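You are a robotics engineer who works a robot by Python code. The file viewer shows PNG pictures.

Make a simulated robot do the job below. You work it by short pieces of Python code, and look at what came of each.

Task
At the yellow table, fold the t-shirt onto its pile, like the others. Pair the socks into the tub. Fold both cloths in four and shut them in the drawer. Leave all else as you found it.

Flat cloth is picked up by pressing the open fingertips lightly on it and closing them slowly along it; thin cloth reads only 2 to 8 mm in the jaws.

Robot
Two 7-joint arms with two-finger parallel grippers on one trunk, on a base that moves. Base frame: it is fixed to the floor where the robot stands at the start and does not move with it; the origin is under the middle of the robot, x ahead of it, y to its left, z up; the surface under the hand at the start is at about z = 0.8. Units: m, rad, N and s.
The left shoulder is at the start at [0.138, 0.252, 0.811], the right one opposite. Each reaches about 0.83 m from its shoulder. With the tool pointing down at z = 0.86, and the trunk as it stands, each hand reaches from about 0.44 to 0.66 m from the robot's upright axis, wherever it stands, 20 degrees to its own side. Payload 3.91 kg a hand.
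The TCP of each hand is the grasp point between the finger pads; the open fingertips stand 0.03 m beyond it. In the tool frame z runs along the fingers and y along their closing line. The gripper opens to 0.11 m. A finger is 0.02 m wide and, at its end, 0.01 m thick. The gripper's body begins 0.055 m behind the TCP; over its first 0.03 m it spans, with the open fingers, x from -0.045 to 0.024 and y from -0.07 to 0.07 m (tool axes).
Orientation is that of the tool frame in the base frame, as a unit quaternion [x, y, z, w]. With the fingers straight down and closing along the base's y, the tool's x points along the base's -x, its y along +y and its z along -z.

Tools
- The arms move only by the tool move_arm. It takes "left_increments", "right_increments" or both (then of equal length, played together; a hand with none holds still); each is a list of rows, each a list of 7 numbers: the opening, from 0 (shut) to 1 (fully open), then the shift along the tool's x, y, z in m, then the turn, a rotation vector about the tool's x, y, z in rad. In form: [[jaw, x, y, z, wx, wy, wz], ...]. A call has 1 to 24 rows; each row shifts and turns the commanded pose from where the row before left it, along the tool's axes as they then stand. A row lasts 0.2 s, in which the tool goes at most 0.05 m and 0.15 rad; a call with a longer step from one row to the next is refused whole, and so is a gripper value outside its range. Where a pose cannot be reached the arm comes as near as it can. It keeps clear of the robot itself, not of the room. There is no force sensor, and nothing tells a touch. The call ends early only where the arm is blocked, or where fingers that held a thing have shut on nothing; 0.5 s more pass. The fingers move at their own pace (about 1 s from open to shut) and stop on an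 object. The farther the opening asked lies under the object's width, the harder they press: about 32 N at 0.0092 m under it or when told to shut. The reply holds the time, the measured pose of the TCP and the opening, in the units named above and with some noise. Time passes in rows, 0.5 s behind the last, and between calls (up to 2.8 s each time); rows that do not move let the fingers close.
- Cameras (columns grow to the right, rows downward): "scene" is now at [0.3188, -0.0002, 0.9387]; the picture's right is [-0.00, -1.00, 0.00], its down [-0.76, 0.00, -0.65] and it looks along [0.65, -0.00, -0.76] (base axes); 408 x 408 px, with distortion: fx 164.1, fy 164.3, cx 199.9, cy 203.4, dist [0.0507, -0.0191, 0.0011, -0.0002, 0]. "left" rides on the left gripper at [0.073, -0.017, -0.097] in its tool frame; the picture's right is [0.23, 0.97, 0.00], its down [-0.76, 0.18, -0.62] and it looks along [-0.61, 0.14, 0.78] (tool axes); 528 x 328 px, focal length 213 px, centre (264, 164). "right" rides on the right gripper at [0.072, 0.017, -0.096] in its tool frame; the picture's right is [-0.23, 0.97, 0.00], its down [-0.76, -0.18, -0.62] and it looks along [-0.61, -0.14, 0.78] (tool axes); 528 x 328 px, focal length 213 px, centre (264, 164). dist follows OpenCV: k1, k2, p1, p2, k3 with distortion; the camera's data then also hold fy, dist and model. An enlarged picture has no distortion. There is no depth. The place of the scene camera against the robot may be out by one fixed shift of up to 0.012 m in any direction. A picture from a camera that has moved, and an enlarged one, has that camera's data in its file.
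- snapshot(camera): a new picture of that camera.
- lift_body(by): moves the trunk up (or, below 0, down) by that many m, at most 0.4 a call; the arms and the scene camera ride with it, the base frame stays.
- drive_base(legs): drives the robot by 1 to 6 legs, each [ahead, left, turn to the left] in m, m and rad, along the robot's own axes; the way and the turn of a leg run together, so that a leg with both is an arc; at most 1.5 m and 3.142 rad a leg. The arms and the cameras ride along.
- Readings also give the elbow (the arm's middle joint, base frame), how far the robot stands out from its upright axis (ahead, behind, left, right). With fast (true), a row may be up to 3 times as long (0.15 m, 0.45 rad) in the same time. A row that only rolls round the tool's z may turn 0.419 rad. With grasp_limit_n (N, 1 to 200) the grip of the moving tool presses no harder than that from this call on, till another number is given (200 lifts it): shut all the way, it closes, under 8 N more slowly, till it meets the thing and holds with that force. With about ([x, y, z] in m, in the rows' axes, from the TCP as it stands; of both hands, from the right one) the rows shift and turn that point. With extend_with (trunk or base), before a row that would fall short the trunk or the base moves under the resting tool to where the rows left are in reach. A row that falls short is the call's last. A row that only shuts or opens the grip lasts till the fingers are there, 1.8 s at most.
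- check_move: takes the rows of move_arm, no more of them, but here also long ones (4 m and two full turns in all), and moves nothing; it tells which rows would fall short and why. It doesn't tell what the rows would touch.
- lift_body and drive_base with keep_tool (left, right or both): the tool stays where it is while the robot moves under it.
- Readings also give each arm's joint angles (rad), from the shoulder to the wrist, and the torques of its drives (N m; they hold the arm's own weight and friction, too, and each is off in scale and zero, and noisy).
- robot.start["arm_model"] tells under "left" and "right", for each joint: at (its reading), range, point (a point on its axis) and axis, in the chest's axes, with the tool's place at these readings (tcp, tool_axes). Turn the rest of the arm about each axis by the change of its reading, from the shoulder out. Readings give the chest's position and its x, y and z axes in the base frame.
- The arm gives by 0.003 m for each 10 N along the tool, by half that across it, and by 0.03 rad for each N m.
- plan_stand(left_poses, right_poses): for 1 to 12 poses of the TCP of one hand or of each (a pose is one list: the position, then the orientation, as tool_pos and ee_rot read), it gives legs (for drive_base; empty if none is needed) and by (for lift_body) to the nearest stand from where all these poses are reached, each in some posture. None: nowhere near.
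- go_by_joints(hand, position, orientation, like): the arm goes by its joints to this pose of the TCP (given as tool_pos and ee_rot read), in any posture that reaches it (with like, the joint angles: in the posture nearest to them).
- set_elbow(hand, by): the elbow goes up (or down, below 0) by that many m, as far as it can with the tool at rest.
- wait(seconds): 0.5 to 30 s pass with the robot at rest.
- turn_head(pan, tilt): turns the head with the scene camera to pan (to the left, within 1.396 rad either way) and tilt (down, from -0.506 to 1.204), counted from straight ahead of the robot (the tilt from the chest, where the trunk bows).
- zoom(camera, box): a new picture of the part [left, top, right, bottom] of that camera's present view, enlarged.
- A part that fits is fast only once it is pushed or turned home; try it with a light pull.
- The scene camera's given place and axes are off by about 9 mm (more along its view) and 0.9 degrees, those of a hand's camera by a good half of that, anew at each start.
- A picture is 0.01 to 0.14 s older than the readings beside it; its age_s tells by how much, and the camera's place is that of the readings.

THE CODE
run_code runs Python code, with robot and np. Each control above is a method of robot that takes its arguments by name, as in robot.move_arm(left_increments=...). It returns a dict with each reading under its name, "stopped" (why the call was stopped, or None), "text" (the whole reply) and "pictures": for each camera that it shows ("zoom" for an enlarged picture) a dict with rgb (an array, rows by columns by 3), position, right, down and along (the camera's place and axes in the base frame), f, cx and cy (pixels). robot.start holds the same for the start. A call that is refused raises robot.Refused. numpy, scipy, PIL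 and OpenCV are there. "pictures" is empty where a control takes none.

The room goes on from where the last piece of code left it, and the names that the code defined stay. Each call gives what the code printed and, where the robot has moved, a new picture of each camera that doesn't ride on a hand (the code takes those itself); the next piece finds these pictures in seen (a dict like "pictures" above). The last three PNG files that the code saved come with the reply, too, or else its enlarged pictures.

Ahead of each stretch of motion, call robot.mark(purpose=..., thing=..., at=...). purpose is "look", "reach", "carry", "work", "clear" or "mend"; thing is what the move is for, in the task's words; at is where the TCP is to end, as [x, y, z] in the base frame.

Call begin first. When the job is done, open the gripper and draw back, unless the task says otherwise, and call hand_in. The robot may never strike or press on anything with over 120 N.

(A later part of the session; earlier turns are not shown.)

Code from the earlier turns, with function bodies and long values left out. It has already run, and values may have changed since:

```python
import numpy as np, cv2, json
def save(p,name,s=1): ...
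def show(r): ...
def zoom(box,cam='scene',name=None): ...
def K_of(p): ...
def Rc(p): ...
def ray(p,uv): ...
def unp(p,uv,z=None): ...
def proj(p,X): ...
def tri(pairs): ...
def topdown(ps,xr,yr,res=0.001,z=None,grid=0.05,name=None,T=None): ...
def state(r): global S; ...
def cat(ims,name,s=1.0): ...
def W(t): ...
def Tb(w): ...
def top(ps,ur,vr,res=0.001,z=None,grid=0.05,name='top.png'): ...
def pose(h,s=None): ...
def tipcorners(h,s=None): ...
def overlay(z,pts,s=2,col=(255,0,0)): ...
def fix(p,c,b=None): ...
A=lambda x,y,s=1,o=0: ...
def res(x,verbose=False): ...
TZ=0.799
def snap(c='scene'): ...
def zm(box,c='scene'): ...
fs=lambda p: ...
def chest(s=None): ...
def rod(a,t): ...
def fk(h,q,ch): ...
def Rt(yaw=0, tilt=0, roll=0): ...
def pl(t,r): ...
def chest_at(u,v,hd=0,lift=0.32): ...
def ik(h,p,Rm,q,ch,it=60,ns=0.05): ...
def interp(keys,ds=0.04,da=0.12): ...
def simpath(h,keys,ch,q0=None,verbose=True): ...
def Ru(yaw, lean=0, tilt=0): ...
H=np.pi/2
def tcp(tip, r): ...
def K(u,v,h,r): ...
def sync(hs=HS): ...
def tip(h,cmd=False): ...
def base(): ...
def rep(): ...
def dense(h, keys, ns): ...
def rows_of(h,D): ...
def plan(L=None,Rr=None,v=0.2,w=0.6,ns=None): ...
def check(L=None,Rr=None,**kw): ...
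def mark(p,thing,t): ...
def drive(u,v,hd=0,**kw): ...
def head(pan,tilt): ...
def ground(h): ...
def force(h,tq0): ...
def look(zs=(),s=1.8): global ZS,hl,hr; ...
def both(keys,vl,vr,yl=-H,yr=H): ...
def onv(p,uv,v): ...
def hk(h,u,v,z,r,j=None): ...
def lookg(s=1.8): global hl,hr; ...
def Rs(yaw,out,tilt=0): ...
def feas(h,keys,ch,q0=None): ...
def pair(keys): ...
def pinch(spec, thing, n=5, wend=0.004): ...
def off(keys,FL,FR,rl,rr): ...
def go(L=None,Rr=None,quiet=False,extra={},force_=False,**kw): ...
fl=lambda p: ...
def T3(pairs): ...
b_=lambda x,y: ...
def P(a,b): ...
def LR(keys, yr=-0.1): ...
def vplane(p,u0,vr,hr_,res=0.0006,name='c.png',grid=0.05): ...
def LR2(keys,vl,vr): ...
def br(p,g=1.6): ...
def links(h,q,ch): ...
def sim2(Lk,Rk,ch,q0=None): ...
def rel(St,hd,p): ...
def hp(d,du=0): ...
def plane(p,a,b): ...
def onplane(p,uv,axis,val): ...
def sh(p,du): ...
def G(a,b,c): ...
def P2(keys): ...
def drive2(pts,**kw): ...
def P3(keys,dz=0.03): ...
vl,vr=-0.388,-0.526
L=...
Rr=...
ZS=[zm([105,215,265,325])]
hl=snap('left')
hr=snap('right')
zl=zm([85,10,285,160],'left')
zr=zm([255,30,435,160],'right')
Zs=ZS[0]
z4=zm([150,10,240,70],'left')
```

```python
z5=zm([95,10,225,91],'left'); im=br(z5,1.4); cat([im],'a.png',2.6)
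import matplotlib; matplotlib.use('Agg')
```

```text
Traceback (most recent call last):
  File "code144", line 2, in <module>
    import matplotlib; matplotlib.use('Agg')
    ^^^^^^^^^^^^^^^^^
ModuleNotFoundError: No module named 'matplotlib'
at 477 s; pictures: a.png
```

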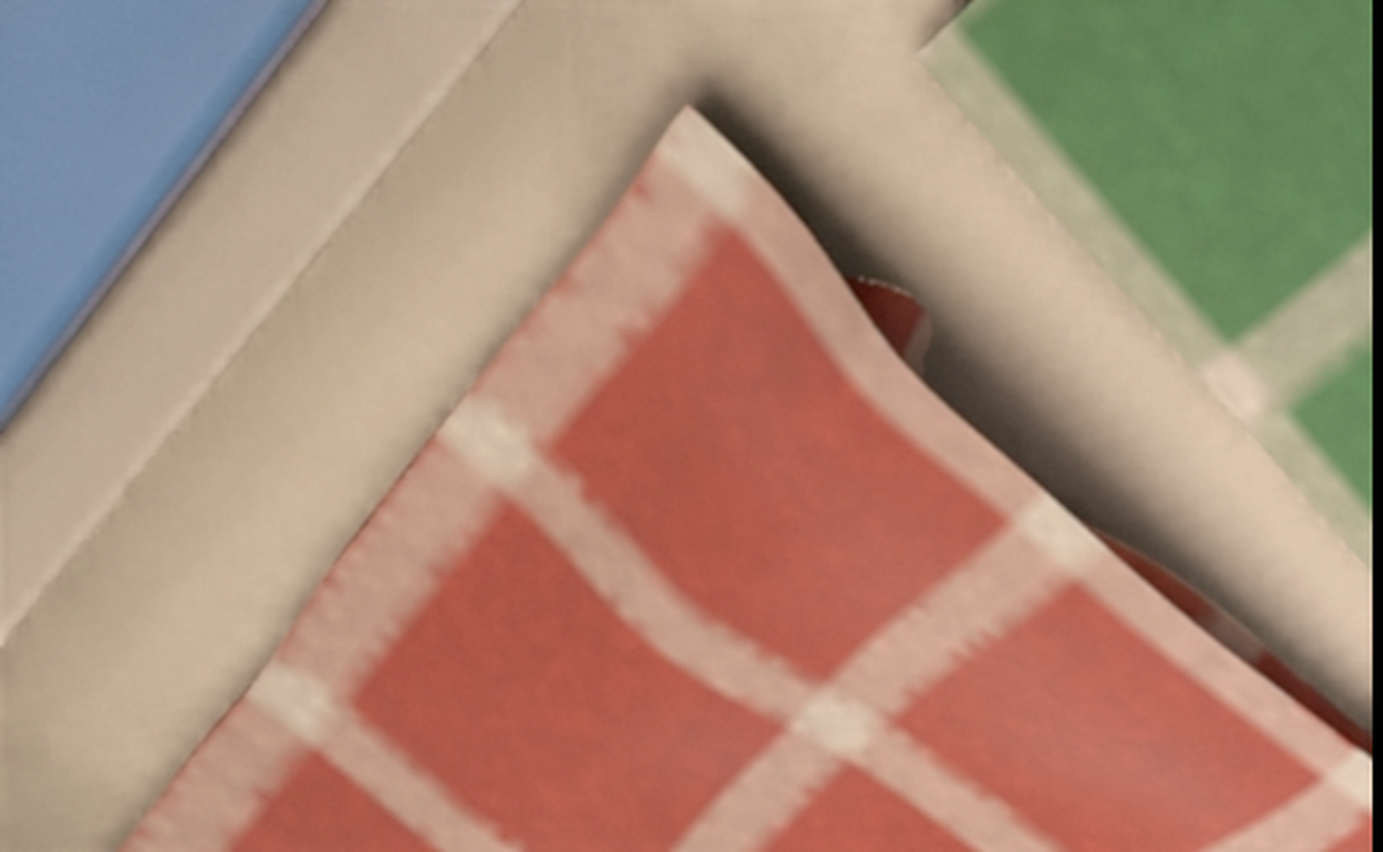

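```python
z5=zm([95,10,245,103+20],'left')
g=z5['rgb'].astype(float)[:,:,1]
from scipy.ndimage import map_coordinates
for nm,A,B in [('M',(-0.283,-0.4411),(-0.1673,-0.4353)),('R',(-0.279,-0.5009),(-0.1632,-0.4933))]:
    out=[]
    for u in np.arange(-0.272,-0.17,0.005):
        v=A[1]+(u-A[0])/(B[0]-A[0])*(B[1]-A[1]); hs=np.arange(-0.195,-0.15,0.0003)
        uv=proj(z5,W(np.stack([np.full_like(hs,u),np.full_like(hs,v),hs+TZ],1))); s=map_coordinates(g,[uv[:,1],uv[:,0]],order=1,mode='nearest')
        w=np.clip(s-(s.min()+0.5*(s.max()-s.min())),0,None); out.append((round(u,3),round(float((w@hs)/w.sum())*1000+178,1)))
    print(nm,out)
cat([br(z5,1.4)],'a.png',2.6)
```

```text
M [(np.float64(-0.272), 2.1), (np.float64(-0.267), 4.2), (np.float64(-0.262), 7.0), (np.float64(-0.257), 8.8), (np.float64(-0.252), 10.2), (np.float64(-0.247), 10.8), (np.float64(-0.242), 10.0), (np.float64(-0.237), 8.1), (np.float64(-0.232), 13.4), (np.float64(-0.227), 8.8), (np.float64(-0.222), -0.3), (np.float64(-0.217), -4.4), (np.float64(-0.212), 1.7), (np.float64(-0.207), 1.7), (np.float64(-0.202), 0.8), (np.float64(-0.197), 0.9), (np.float64(-0.192), 1.1), (np.float64(-0.187), 0.5), (np.float64(-0.182), 0.5), (np.float64(-0.177), 11.2), (np.float64(-0.172), 10.5)]
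R [(np.float64(-0.272), -0.4), (np.float64(-0.267), 3.3), (np.float64(-0.262), 4.5), (np.float64(-0.257), 5.7), (np.float64(-0.252), 7.6), (np.float64(-0.247), 7.2), (np.float64(-0.242), 7.6), (np.float64(-0.237), 7.0), (np.float64(-0.232), 5.5), (np.float64(-0.227), 13.1), (np.float64(-0.222), 7.7), (np.float64(-0.217), -0.9), (np.float64(-0.212), -4.3), (np.float64(-0.207), 0.9), (np.float64(-0.202), 1.7), (np.float64(-0.197), 1.2), (np.float64(-0.192), 1.2), (np.float64(-0.187), 1.5), (np.float64(-0.182), 1.1), (np.float64(-0.177), 1.8), (np.float64(-0.172), 11.8)]
at 477 s; pictures: a.png
```

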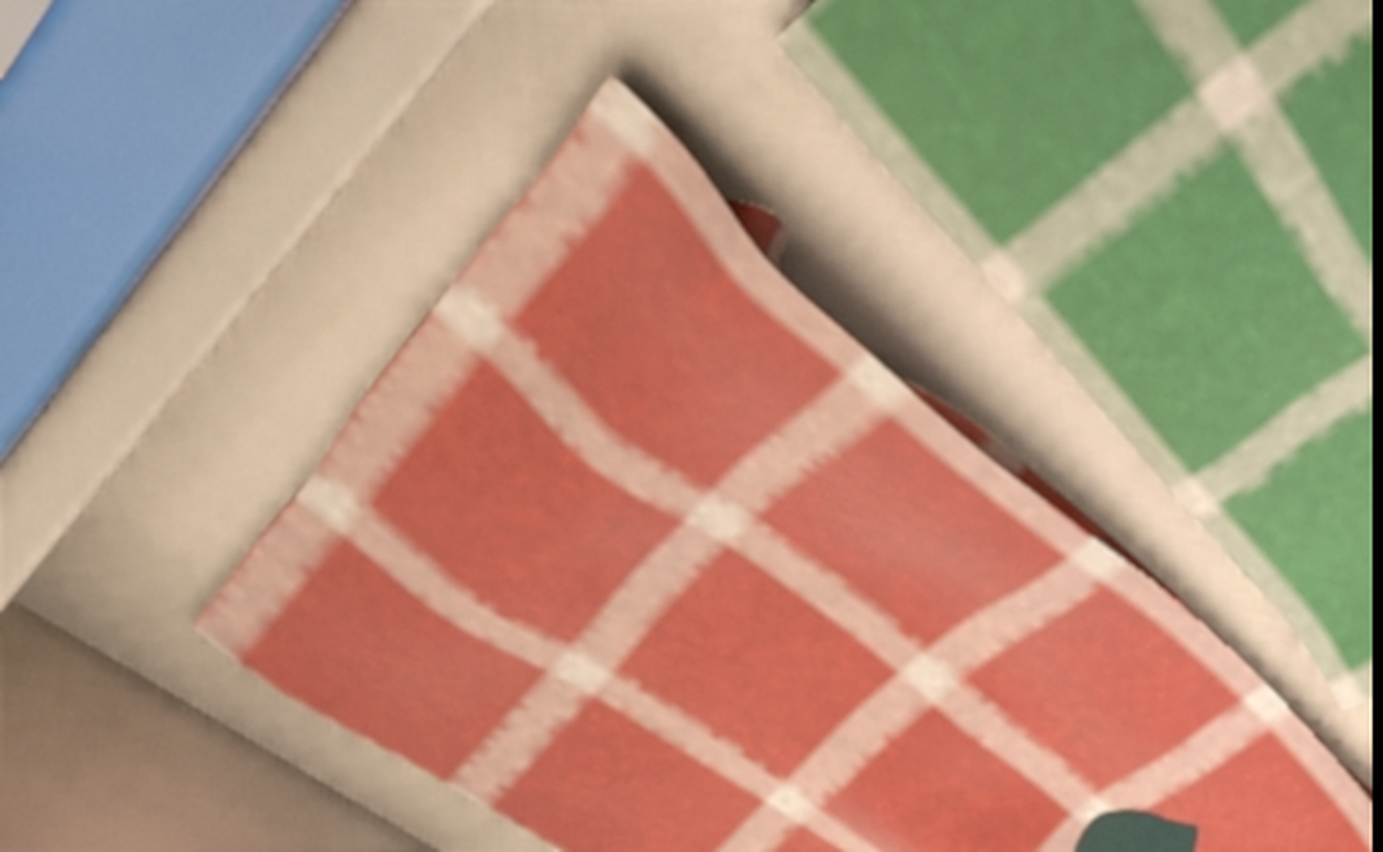

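```python
RS=Rt(0,0.4); vs=-0.462
mark('mend','even out the red cloth',(-0.059,vs,-0.174))
go(None,[hk('right',-0.15,-0.50,-0.01,Rt(0.25,0.35),0.09),hk('right',-0.075,vs,-0.12,RS,0.09),hk('right',-0.06,vs,-0.163,RS,0.09)],v=[0.2,0.18,0.1],quiet=True)
e0=(tip('right')-tip('right',True))[2]; print('free',e0,S['right_joint torques'])
for hz_ in (-0.174,-0.177,-0.180):
    go(None,[hk('right',-0.06,vs,hz_,RS,0.09)],ns=[2 if hz_>-0.175 else 1],quiet=True)
    e=(tip('right')-tip('right',True))[2]; print(hz_,e,S['right_joint torques'])
    if e-e0>0.0012: break
hr=snap('right'); hl=snap('left'); cat([hl,hr],'c1.png',1.8)
```

```text
free 0.0006839433152189267 [12.24, -5.23, 8.39, 2.46, -0.53, -0.17, 0.26]
-0.174 0.0022078836418633063 [10.99, -4.67, 7.3, 1.11, -0.4, -0.38, 0.31]
at 481 s; pictures: scene, c1.png
```

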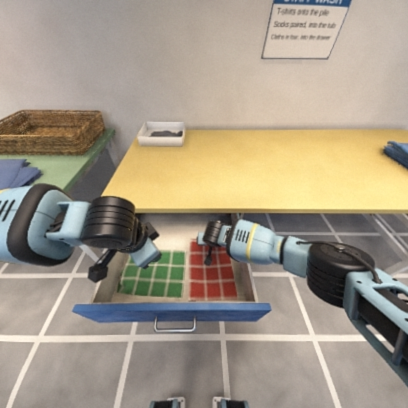

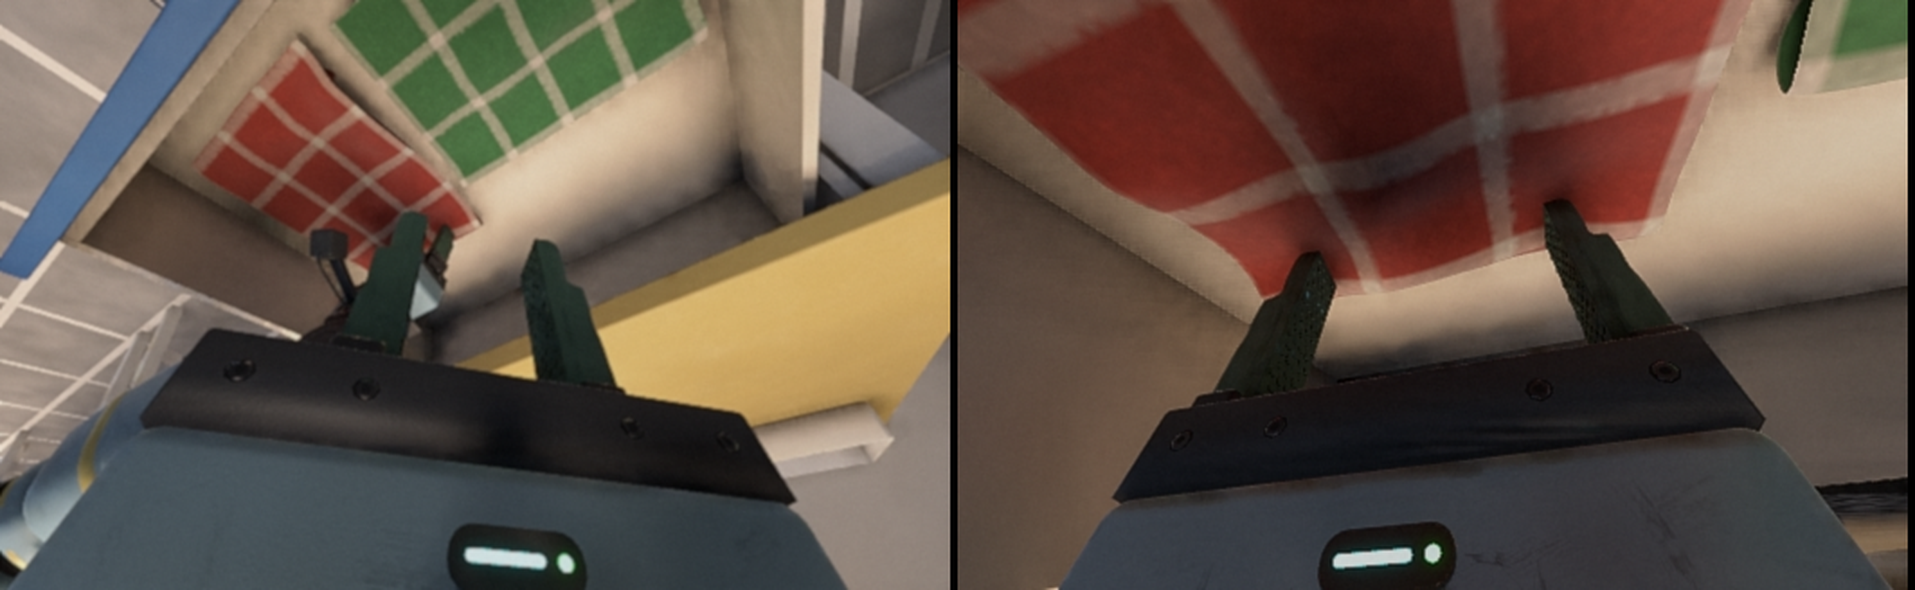

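```python
mark('mend','even out the red cloth',(-0.029,vs,-0.175))
go(None,[hk('right',-0.029,vs,-0.175,Rt(0,0.44),0.09)],ns=[5])
z6=zm([95,10,245,123],'left'); cat([br(z6,1.4)],'a.png',2.6); hr=snap('right'); cat([br(hr,1.4)],'c1.png',2.2)
```

```text
left tip [-0.2208 -0.2801  0.0666] err mm [-1.  -0.1  0.3] rot [ 0.002 -0.006 -0.005] w 0.0417 q [1.861, 0.733, -1.606, 2.21, 1.117, -1.429, 0.642] tq [17.9, 0.3, 7.89, 0.38, -0.15, 0.04, 0.04]
right tip [-0.0295 -0.4611 -0.1721] err mm [-0.3  1.   3. ] rot [-0.003  0.006 -0.002] w 0.09 q [1.477, 0.065, -1.646, 0.857, 0.763, -0.911, 1.129] tq [10.99, -4.86, 6.93, 0.92, -0.23, 0.11, 0.27]
t 481.9 base [-0.6597 -0.4126  0.    ] chest z 1.1511 stopped None
at 482 s; pictures: scene, a.png, c1.png
```

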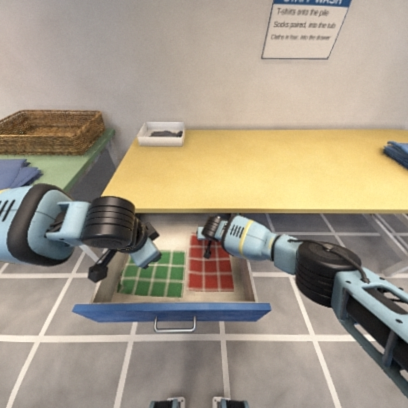

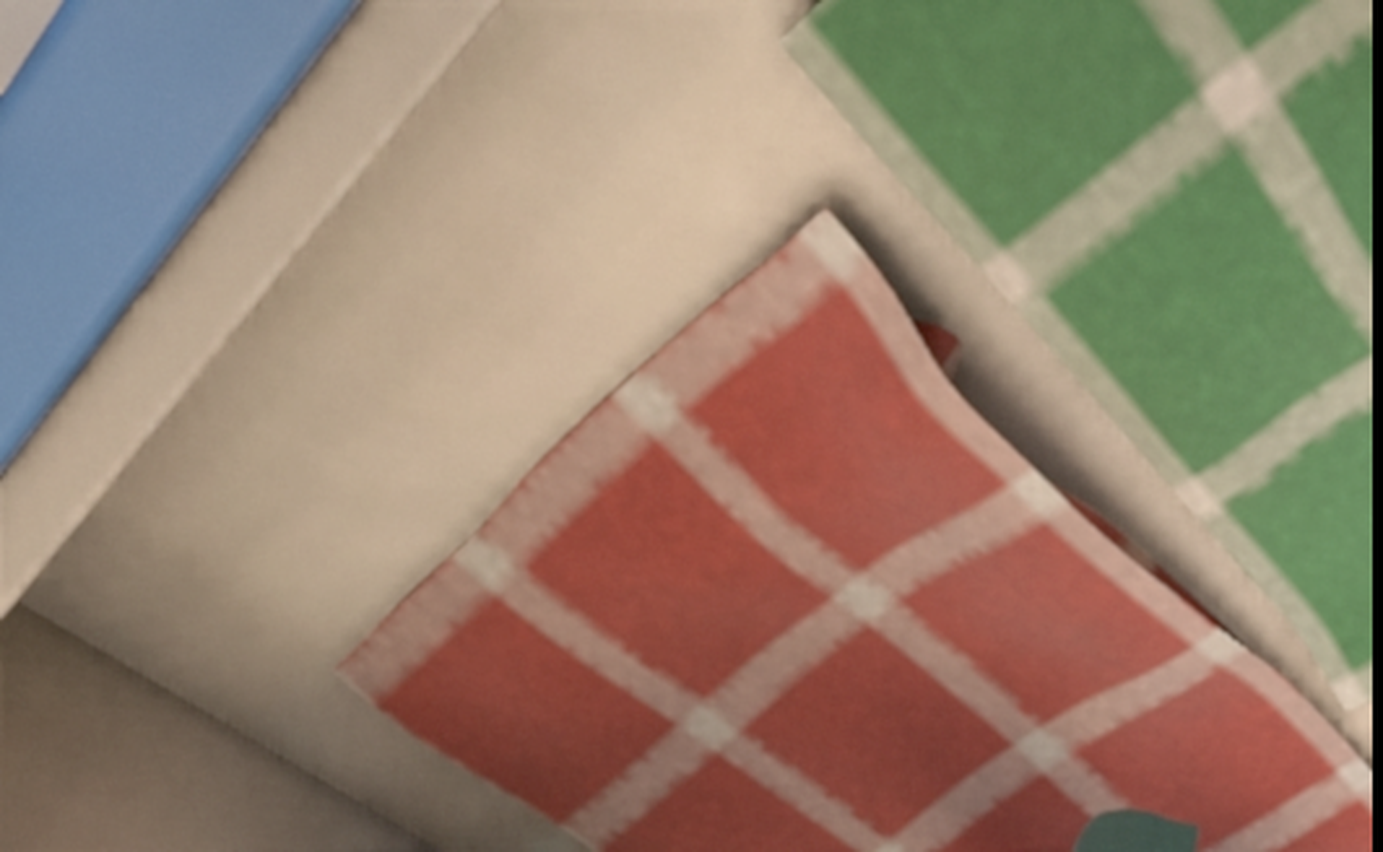

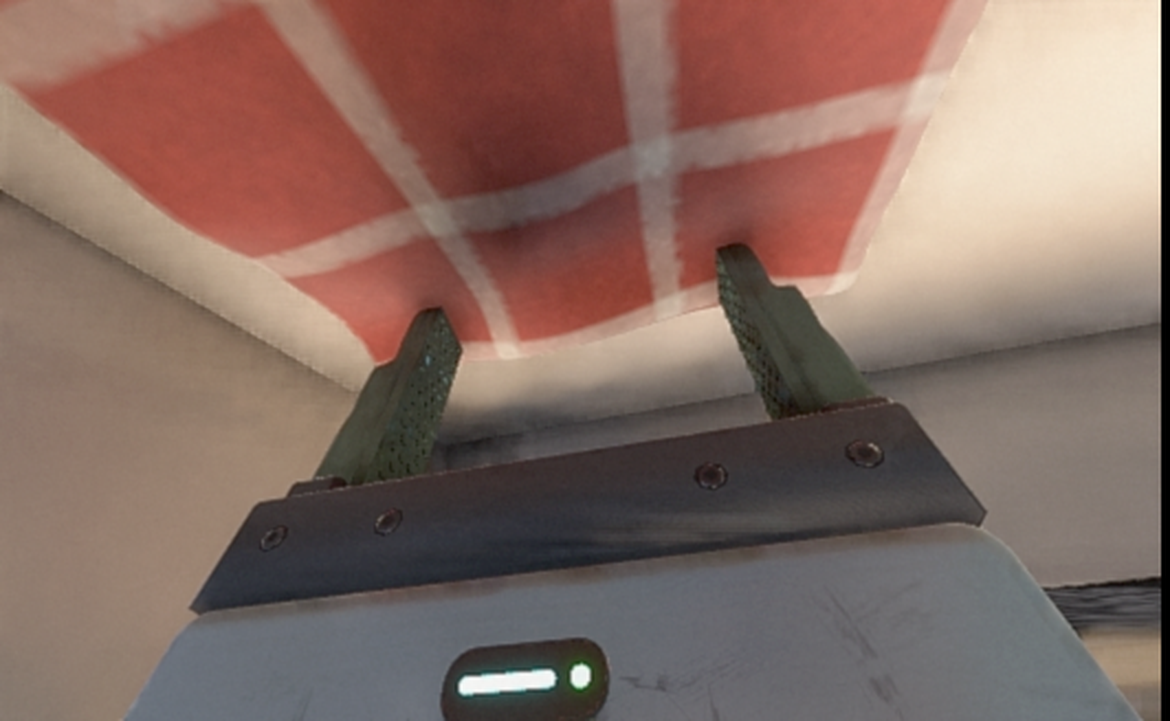

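```python
vp=-0.35
mark('clear','red cloth',(-0.2,-0.66,0.12))
go(None,[hk('right',-0.036,vs,-0.15,Rt(0,0.44),0.09),hk('right',-0.09,-0.48,-0.04,Rt(0.05,0.35),0.09),hk('right',-0.2,-0.66,0.11,Rt(0.4,0.2),0.09)],v=[0.1,0.2,0.22],quiet=True)
ZS=[zm([105,215,265,325])]; cat(ZS,'c2.png',2.4)
z6=zm([85,10,285,160],'left'); cat([br(z6,1.4)],'a.png',2.6)
L=[hk('left',-0.335,-0.34,0.0,Rt(-0.3,-0.1),0.04),hk('left',-0.372,vp,-0.035,Rt(-0.1,-0.05),0.04),hk('left',-0.366,vp,-0.077,Rt(0,0.06),0.04)]
Lp=[hk('left',-0.33,vp,-0.077,Rt(0,0.15)),hk('left',-0.17,vp,-0.077,Rt(0,0.48)),hk('left',-0.006,vp,-0.077,Rt(0,0.75))]
check(L+Lp)
```

```text
check 20 rows: every row is in reach
at 485 s; pictures: scene, c2.png, a.png
```

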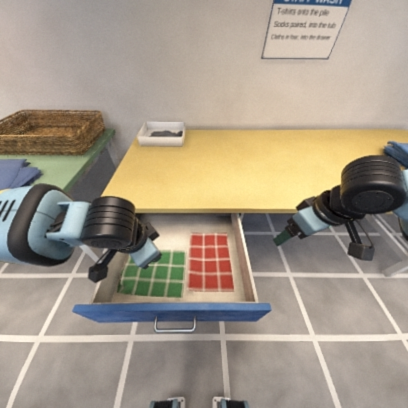

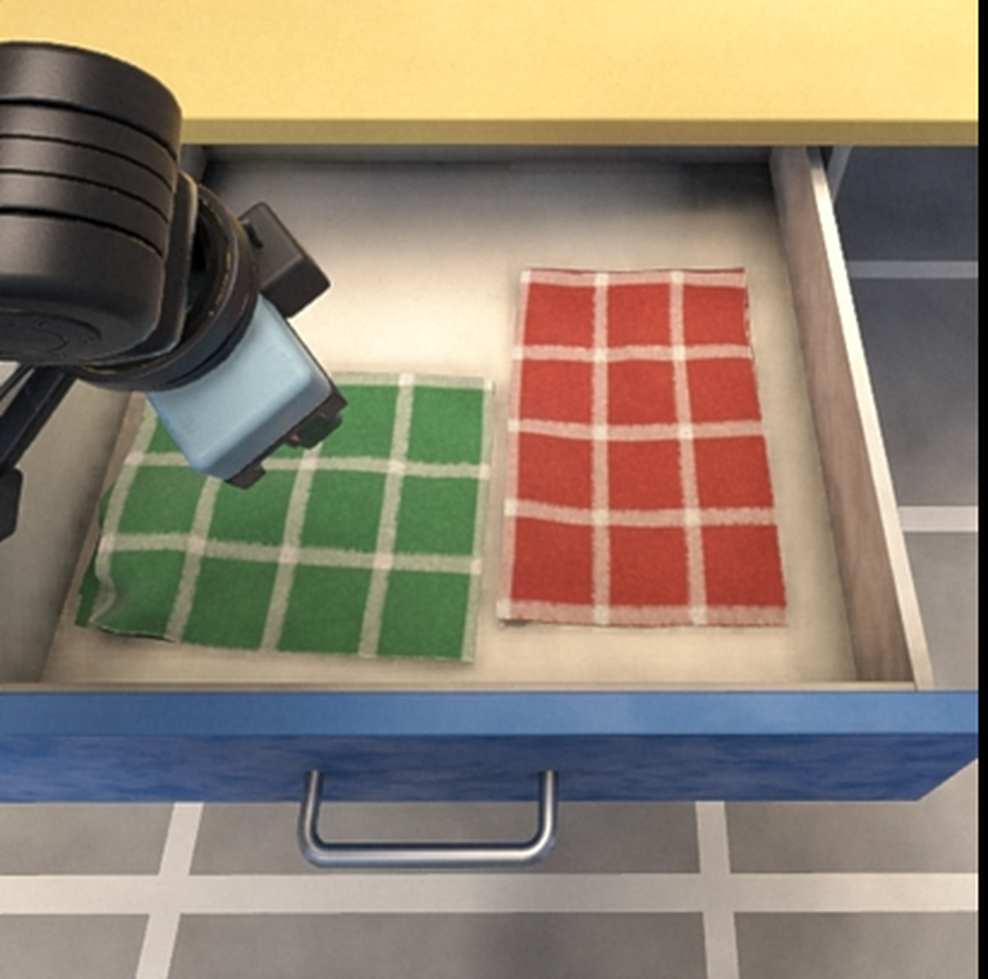

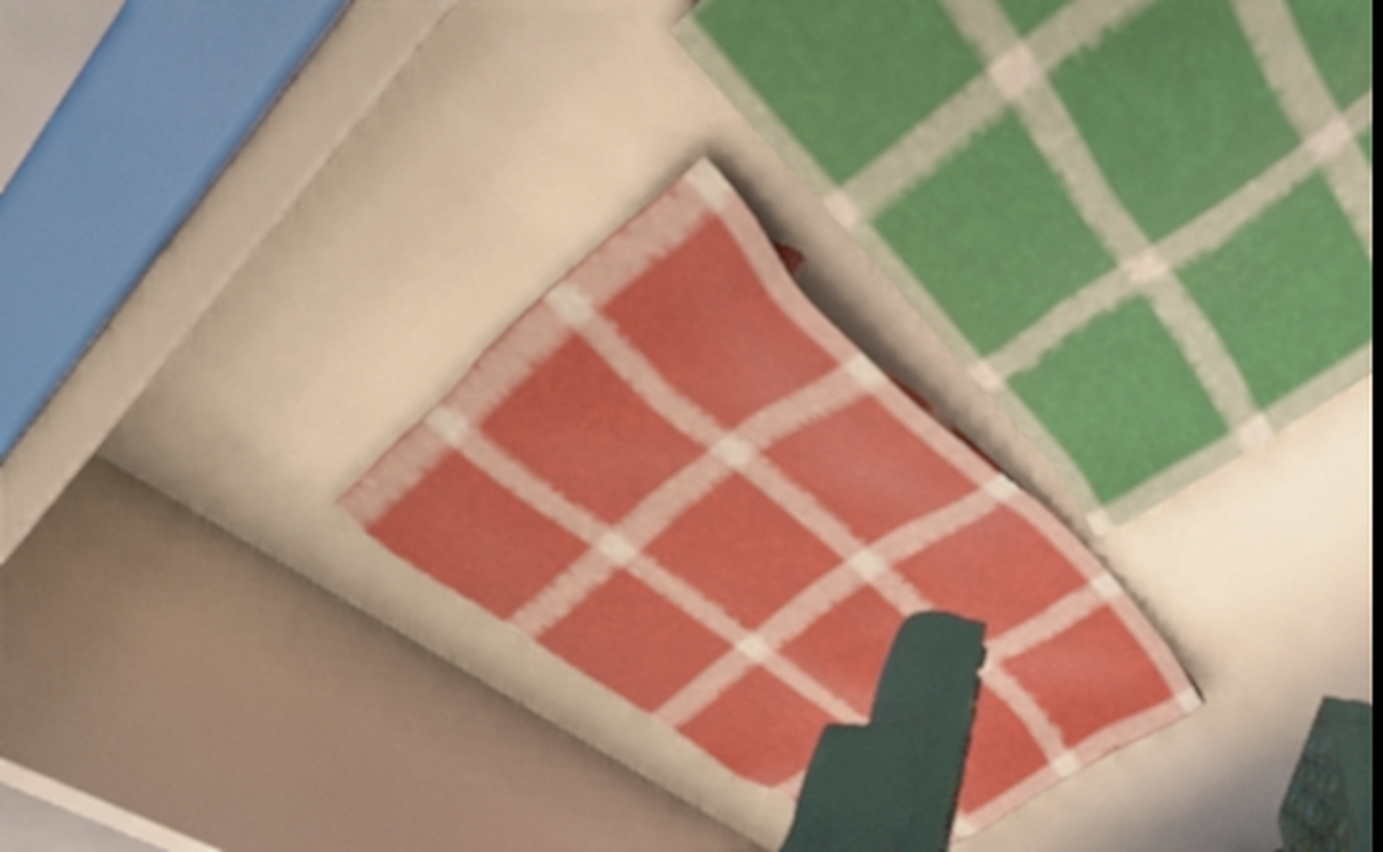

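```python
mark('reach','drawer front',L[-1])
go(L,v=[0.2,0.14,0.1],quiet=True)
mark('work','push the drawer shut',(0.004,vp,-0.077))
go(Lp+[hk('left',0.0,vp,-0.077,Rt(0,0.75))],v=[0.07,0.15,0.13,0.02])
for uu in (0.004,0.007,0.010,0.013):
    go([hk('left',uu,vp,-0.077,Rt(0,0.75))],ns=[1],quiet=True)
    e=tip('left')-tip('left',True); print(uu,(e*1000).round(1),S['left_joint torques'])
    if e[0]<-0.004: break
ZS=[zm([105,175,265,285])]; cat(ZS,'c2.png',2.4); hl=snap('left'); hr=snap('right'); cat([hl,hr],'c1.png',1.8)
```

```text
left tip [-0.     -0.3498 -0.0705] err mm [0.  0.1 0.3] rot [0.003 0.004 0.   ] w 0.039 q [1.634, 0.251, -1.763, 1.283, 0.449, -1.004, 1.515] tq [23.96, -1.09, 7.4, 0.78, -0.36, 0.02, 0.05]
right tip [-0.1998 -0.6593  0.1103] err mm [0.2 0.6 0.3] rot [0.006 0.    0.001] w 0.09 q [1.908, 1.044, -1.485, 2.149, 1.381, -1.429, 0.71] tq [8.56, -0.89, 10.96, -0.15, -0.27, -0.23, 0.24]
t 492.3 base [-0.6597 -0.4126  0.    ] chest z 1.1514 stopped None
0.004 [-0.1 -0.2  0.1] [23.03, -0.43, 7.56, 0.85, -0.4, -0.07, 0.11]
0.007 [-2.6 -0.1 -0.1] [25.63, -1.17, 8.91, -0.43, -0.66, 0.25, -0.01]
0.01 [-5.7 -0.3 -0. ] [28.05, -1.01, 9.47, -1.4, -1.05, 0.53, 0.0]
at 494 s; pictures: scene, c2.png, c1.png
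```

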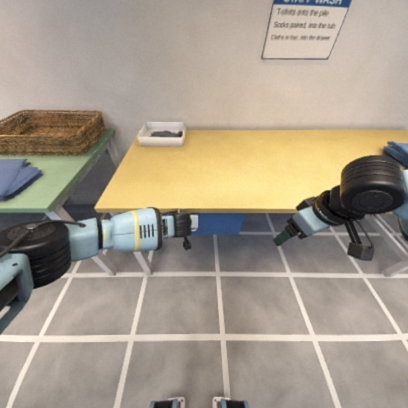

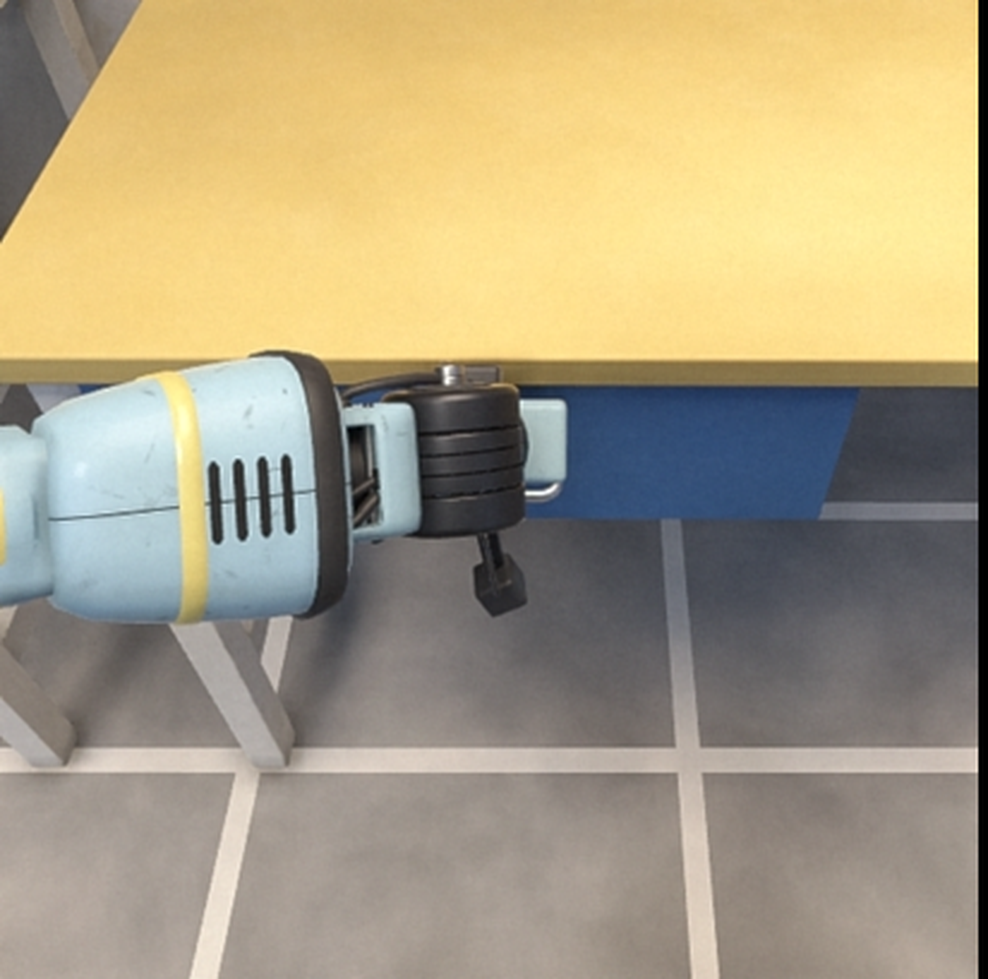

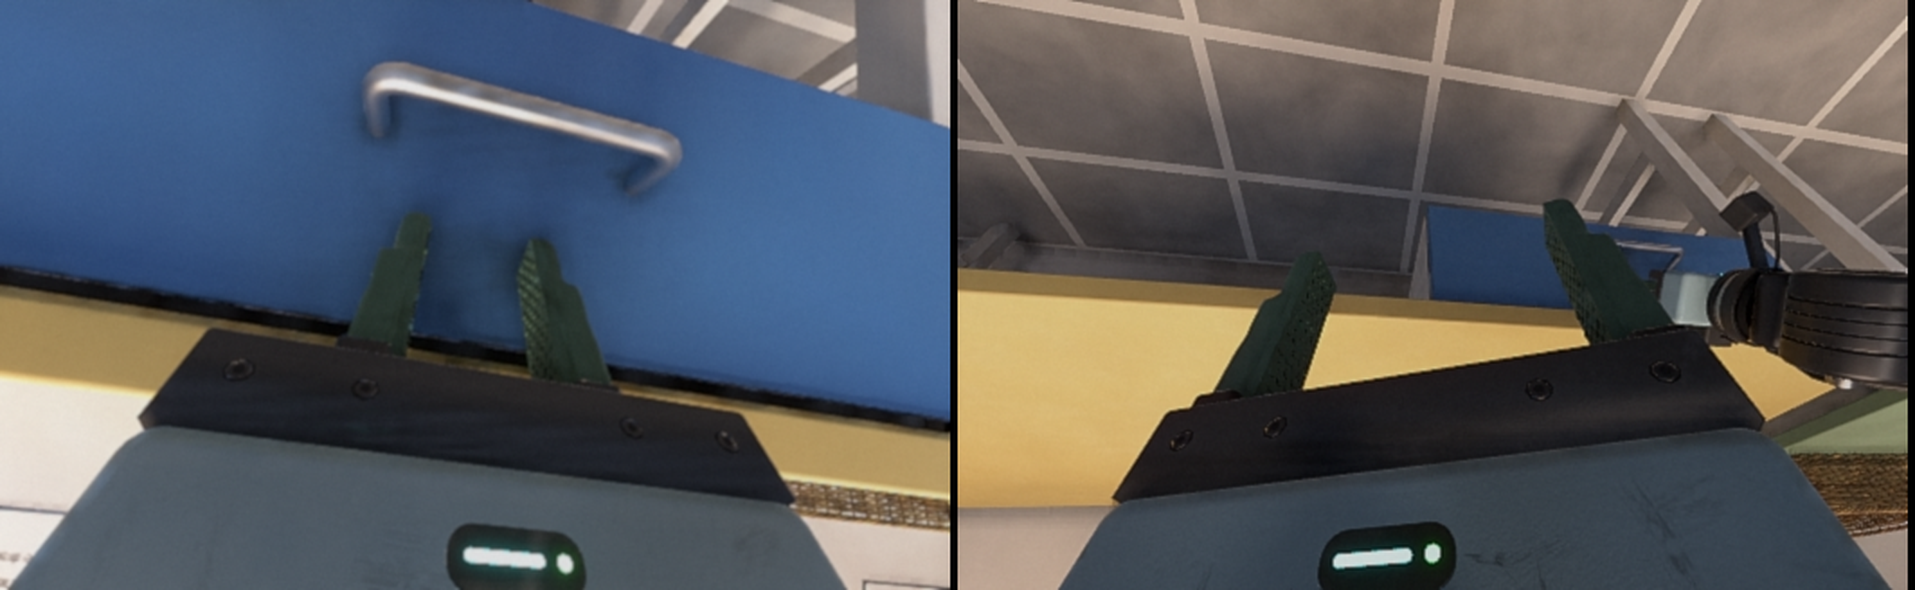

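```python
mark('clear','drawer',(-0.22,-0.17,0.09))
go([hk('left',-0.04,vp,-0.06,Rt(0,0.7),0.05),hk('left',-0.13,-0.29,0.0,Rt(-0.2,0.45),0.08),hk('left',-0.22,-0.17,0.09,Rt(-0.4,0.2),0.1)],v=[0.14,0.2,0.22])
sc=snap('scene'); hl=snap('left'); hr=snap('right')
zd=zm([135,190,255,260]); zt=zm([130,105,195,170]); zp=zm([340,115,408,183])
cat([zd],'a.png',2.4); cat([zt,zp],'b.png',2.2); cat([hl,hr],'c1.png',1.8)
for X in ([0.0105,-0.399,0.676],[0.0105,-0.279,0.676],[-0.024,-0.339,0.676],[0.0105,-0.6096,0.594]): print(proj(zd,W(X))*2.4, proj(hl,W(X))*1.8)
```

```text
left tip [-0.2201 -0.17    0.0963] err mm [-0.2  0.2  0.1] rot [-0.005 -0.001 -0.001] w 0.0999 q [2.042, 1.065, -1.693, 2.217, 1.37, -1.33, 0.775] tq [16.07, -0.41, 7.94, -0.57, 0.01, 0.07, 0.11]
right tip [-0.1999 -0.6594  0.1101] err mm [0.1 0.4 0.1] rot [0.006 0.    0.001] w 0.09 q [1.909, 1.044, -1.485, 2.149, 1.382, -1.429, 0.71] tq [9.15, -1.9, 11.14, 0.13, -0.33, -0.28, 0.34]
t 496.3 base [-0.6598 -0.4126  0.    ] chest z 1.151 stopped None
[498.7347 483.4491] [343.3318 283.6812]
[286.8424 482.7564] [431.2706 276.1385]
[388.6086 534.1265] [376.7609 260.8008]
[843.8544 564.5134] [231.6879 255.5355]
at 496 s; pictures: scene, a.png, b.png, c1.png
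```

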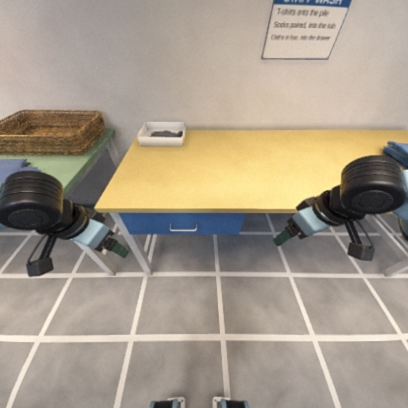

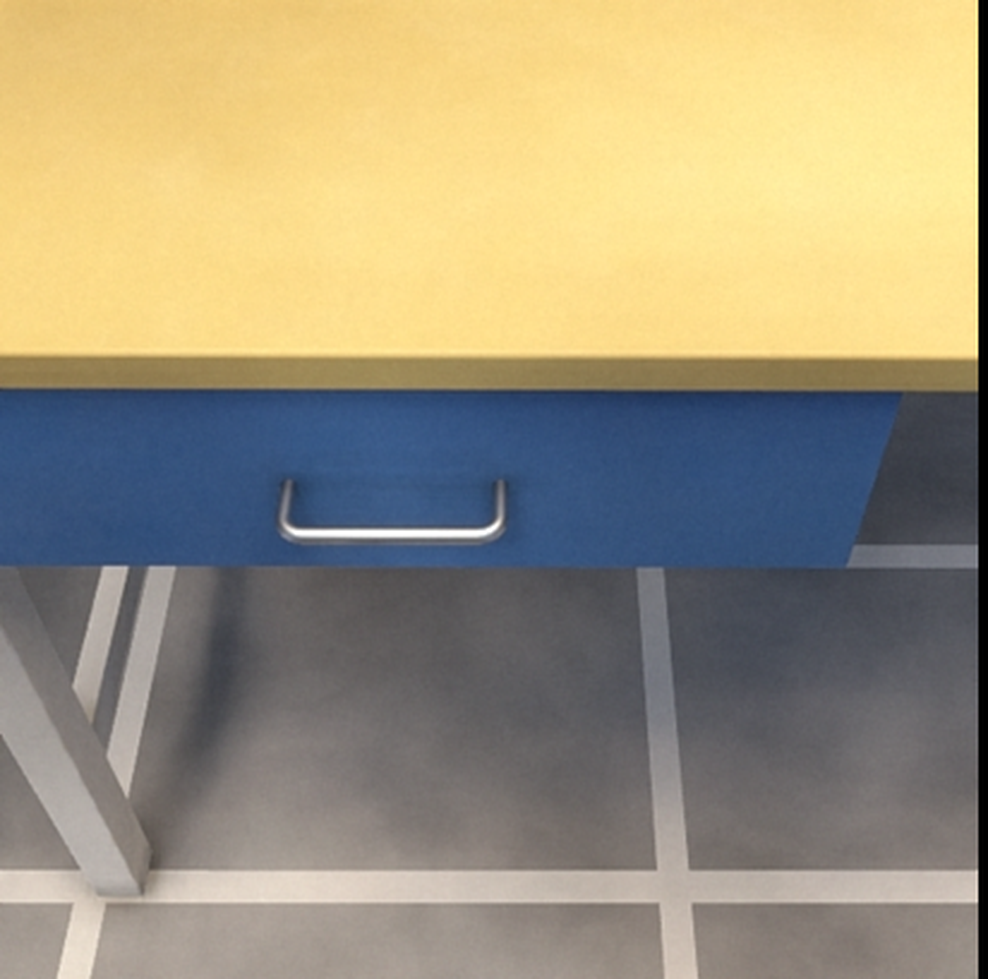

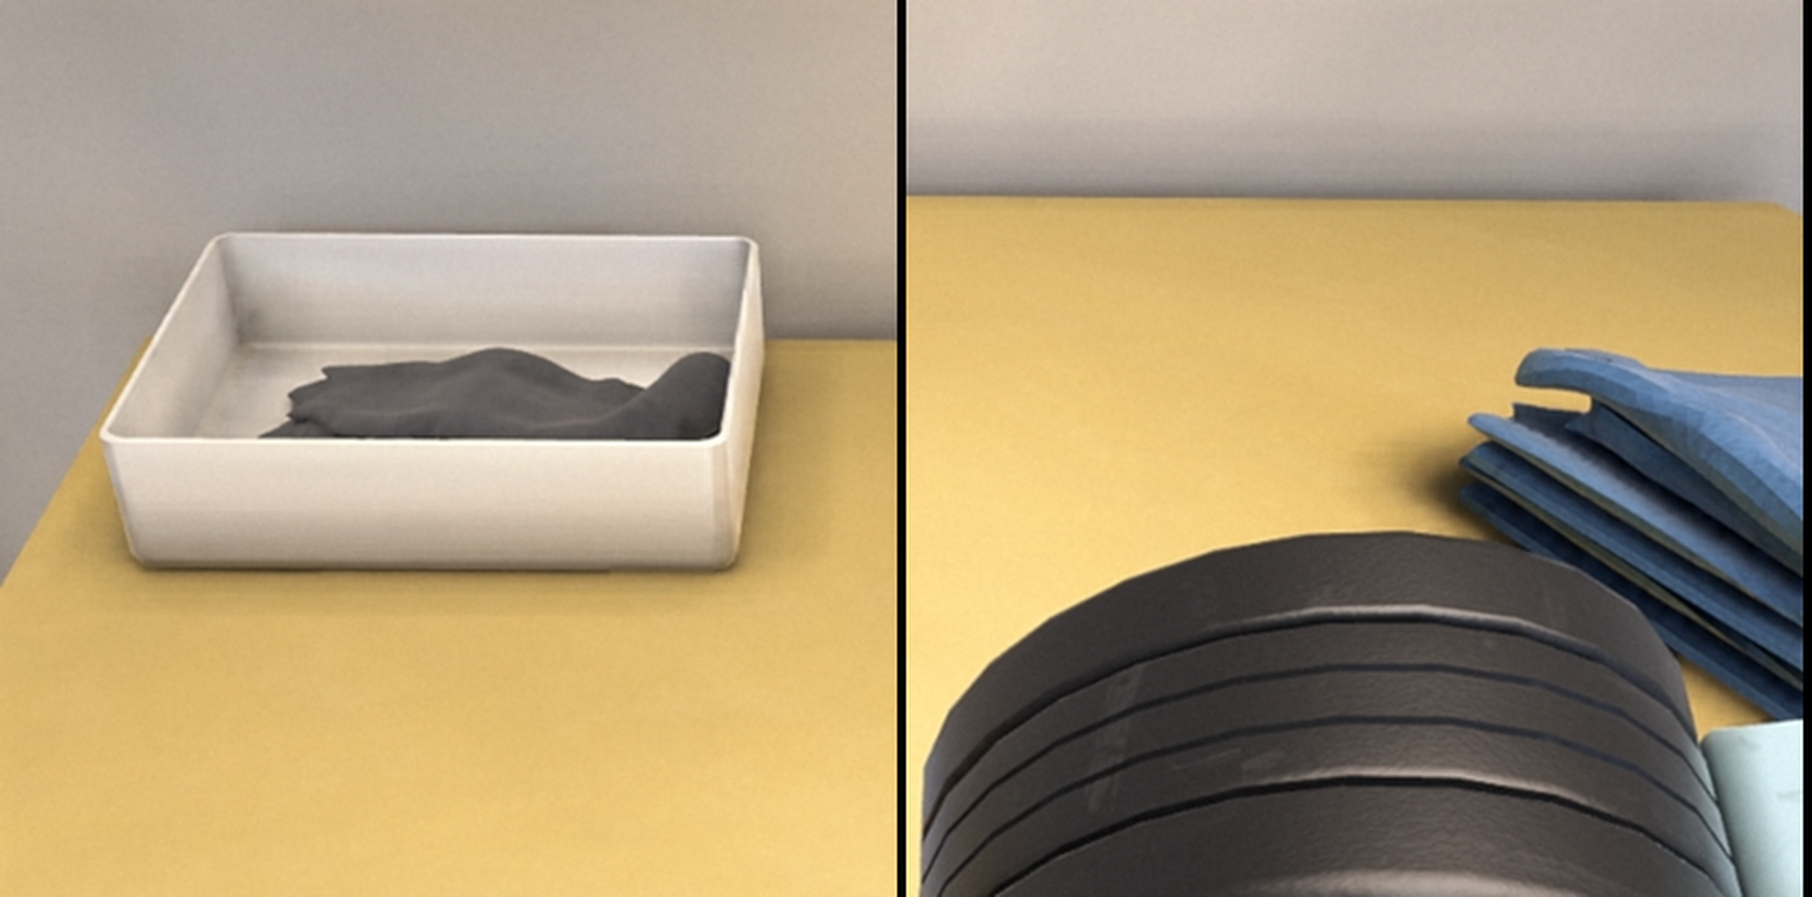

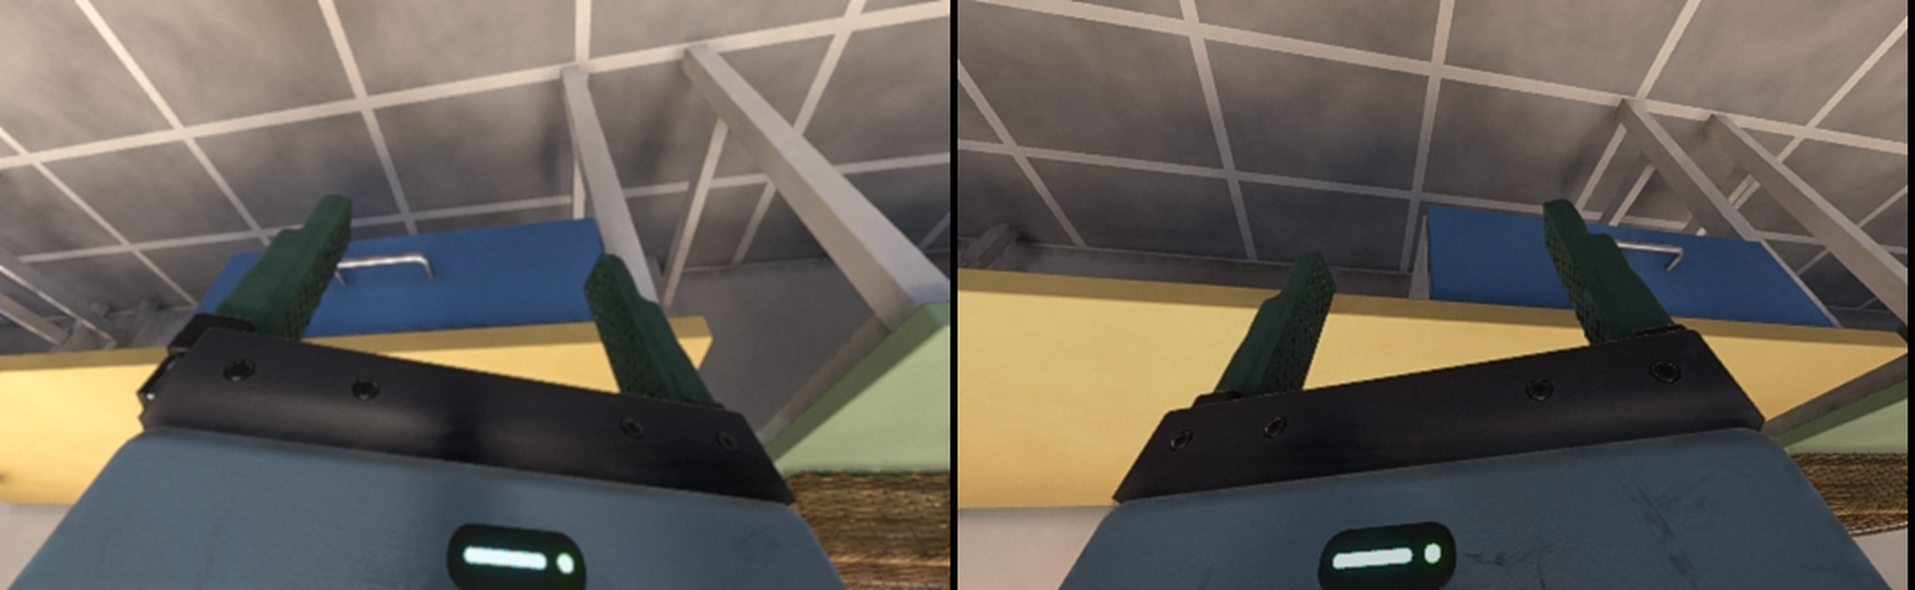

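Request:
hand_in()

```text
Handed in.
```

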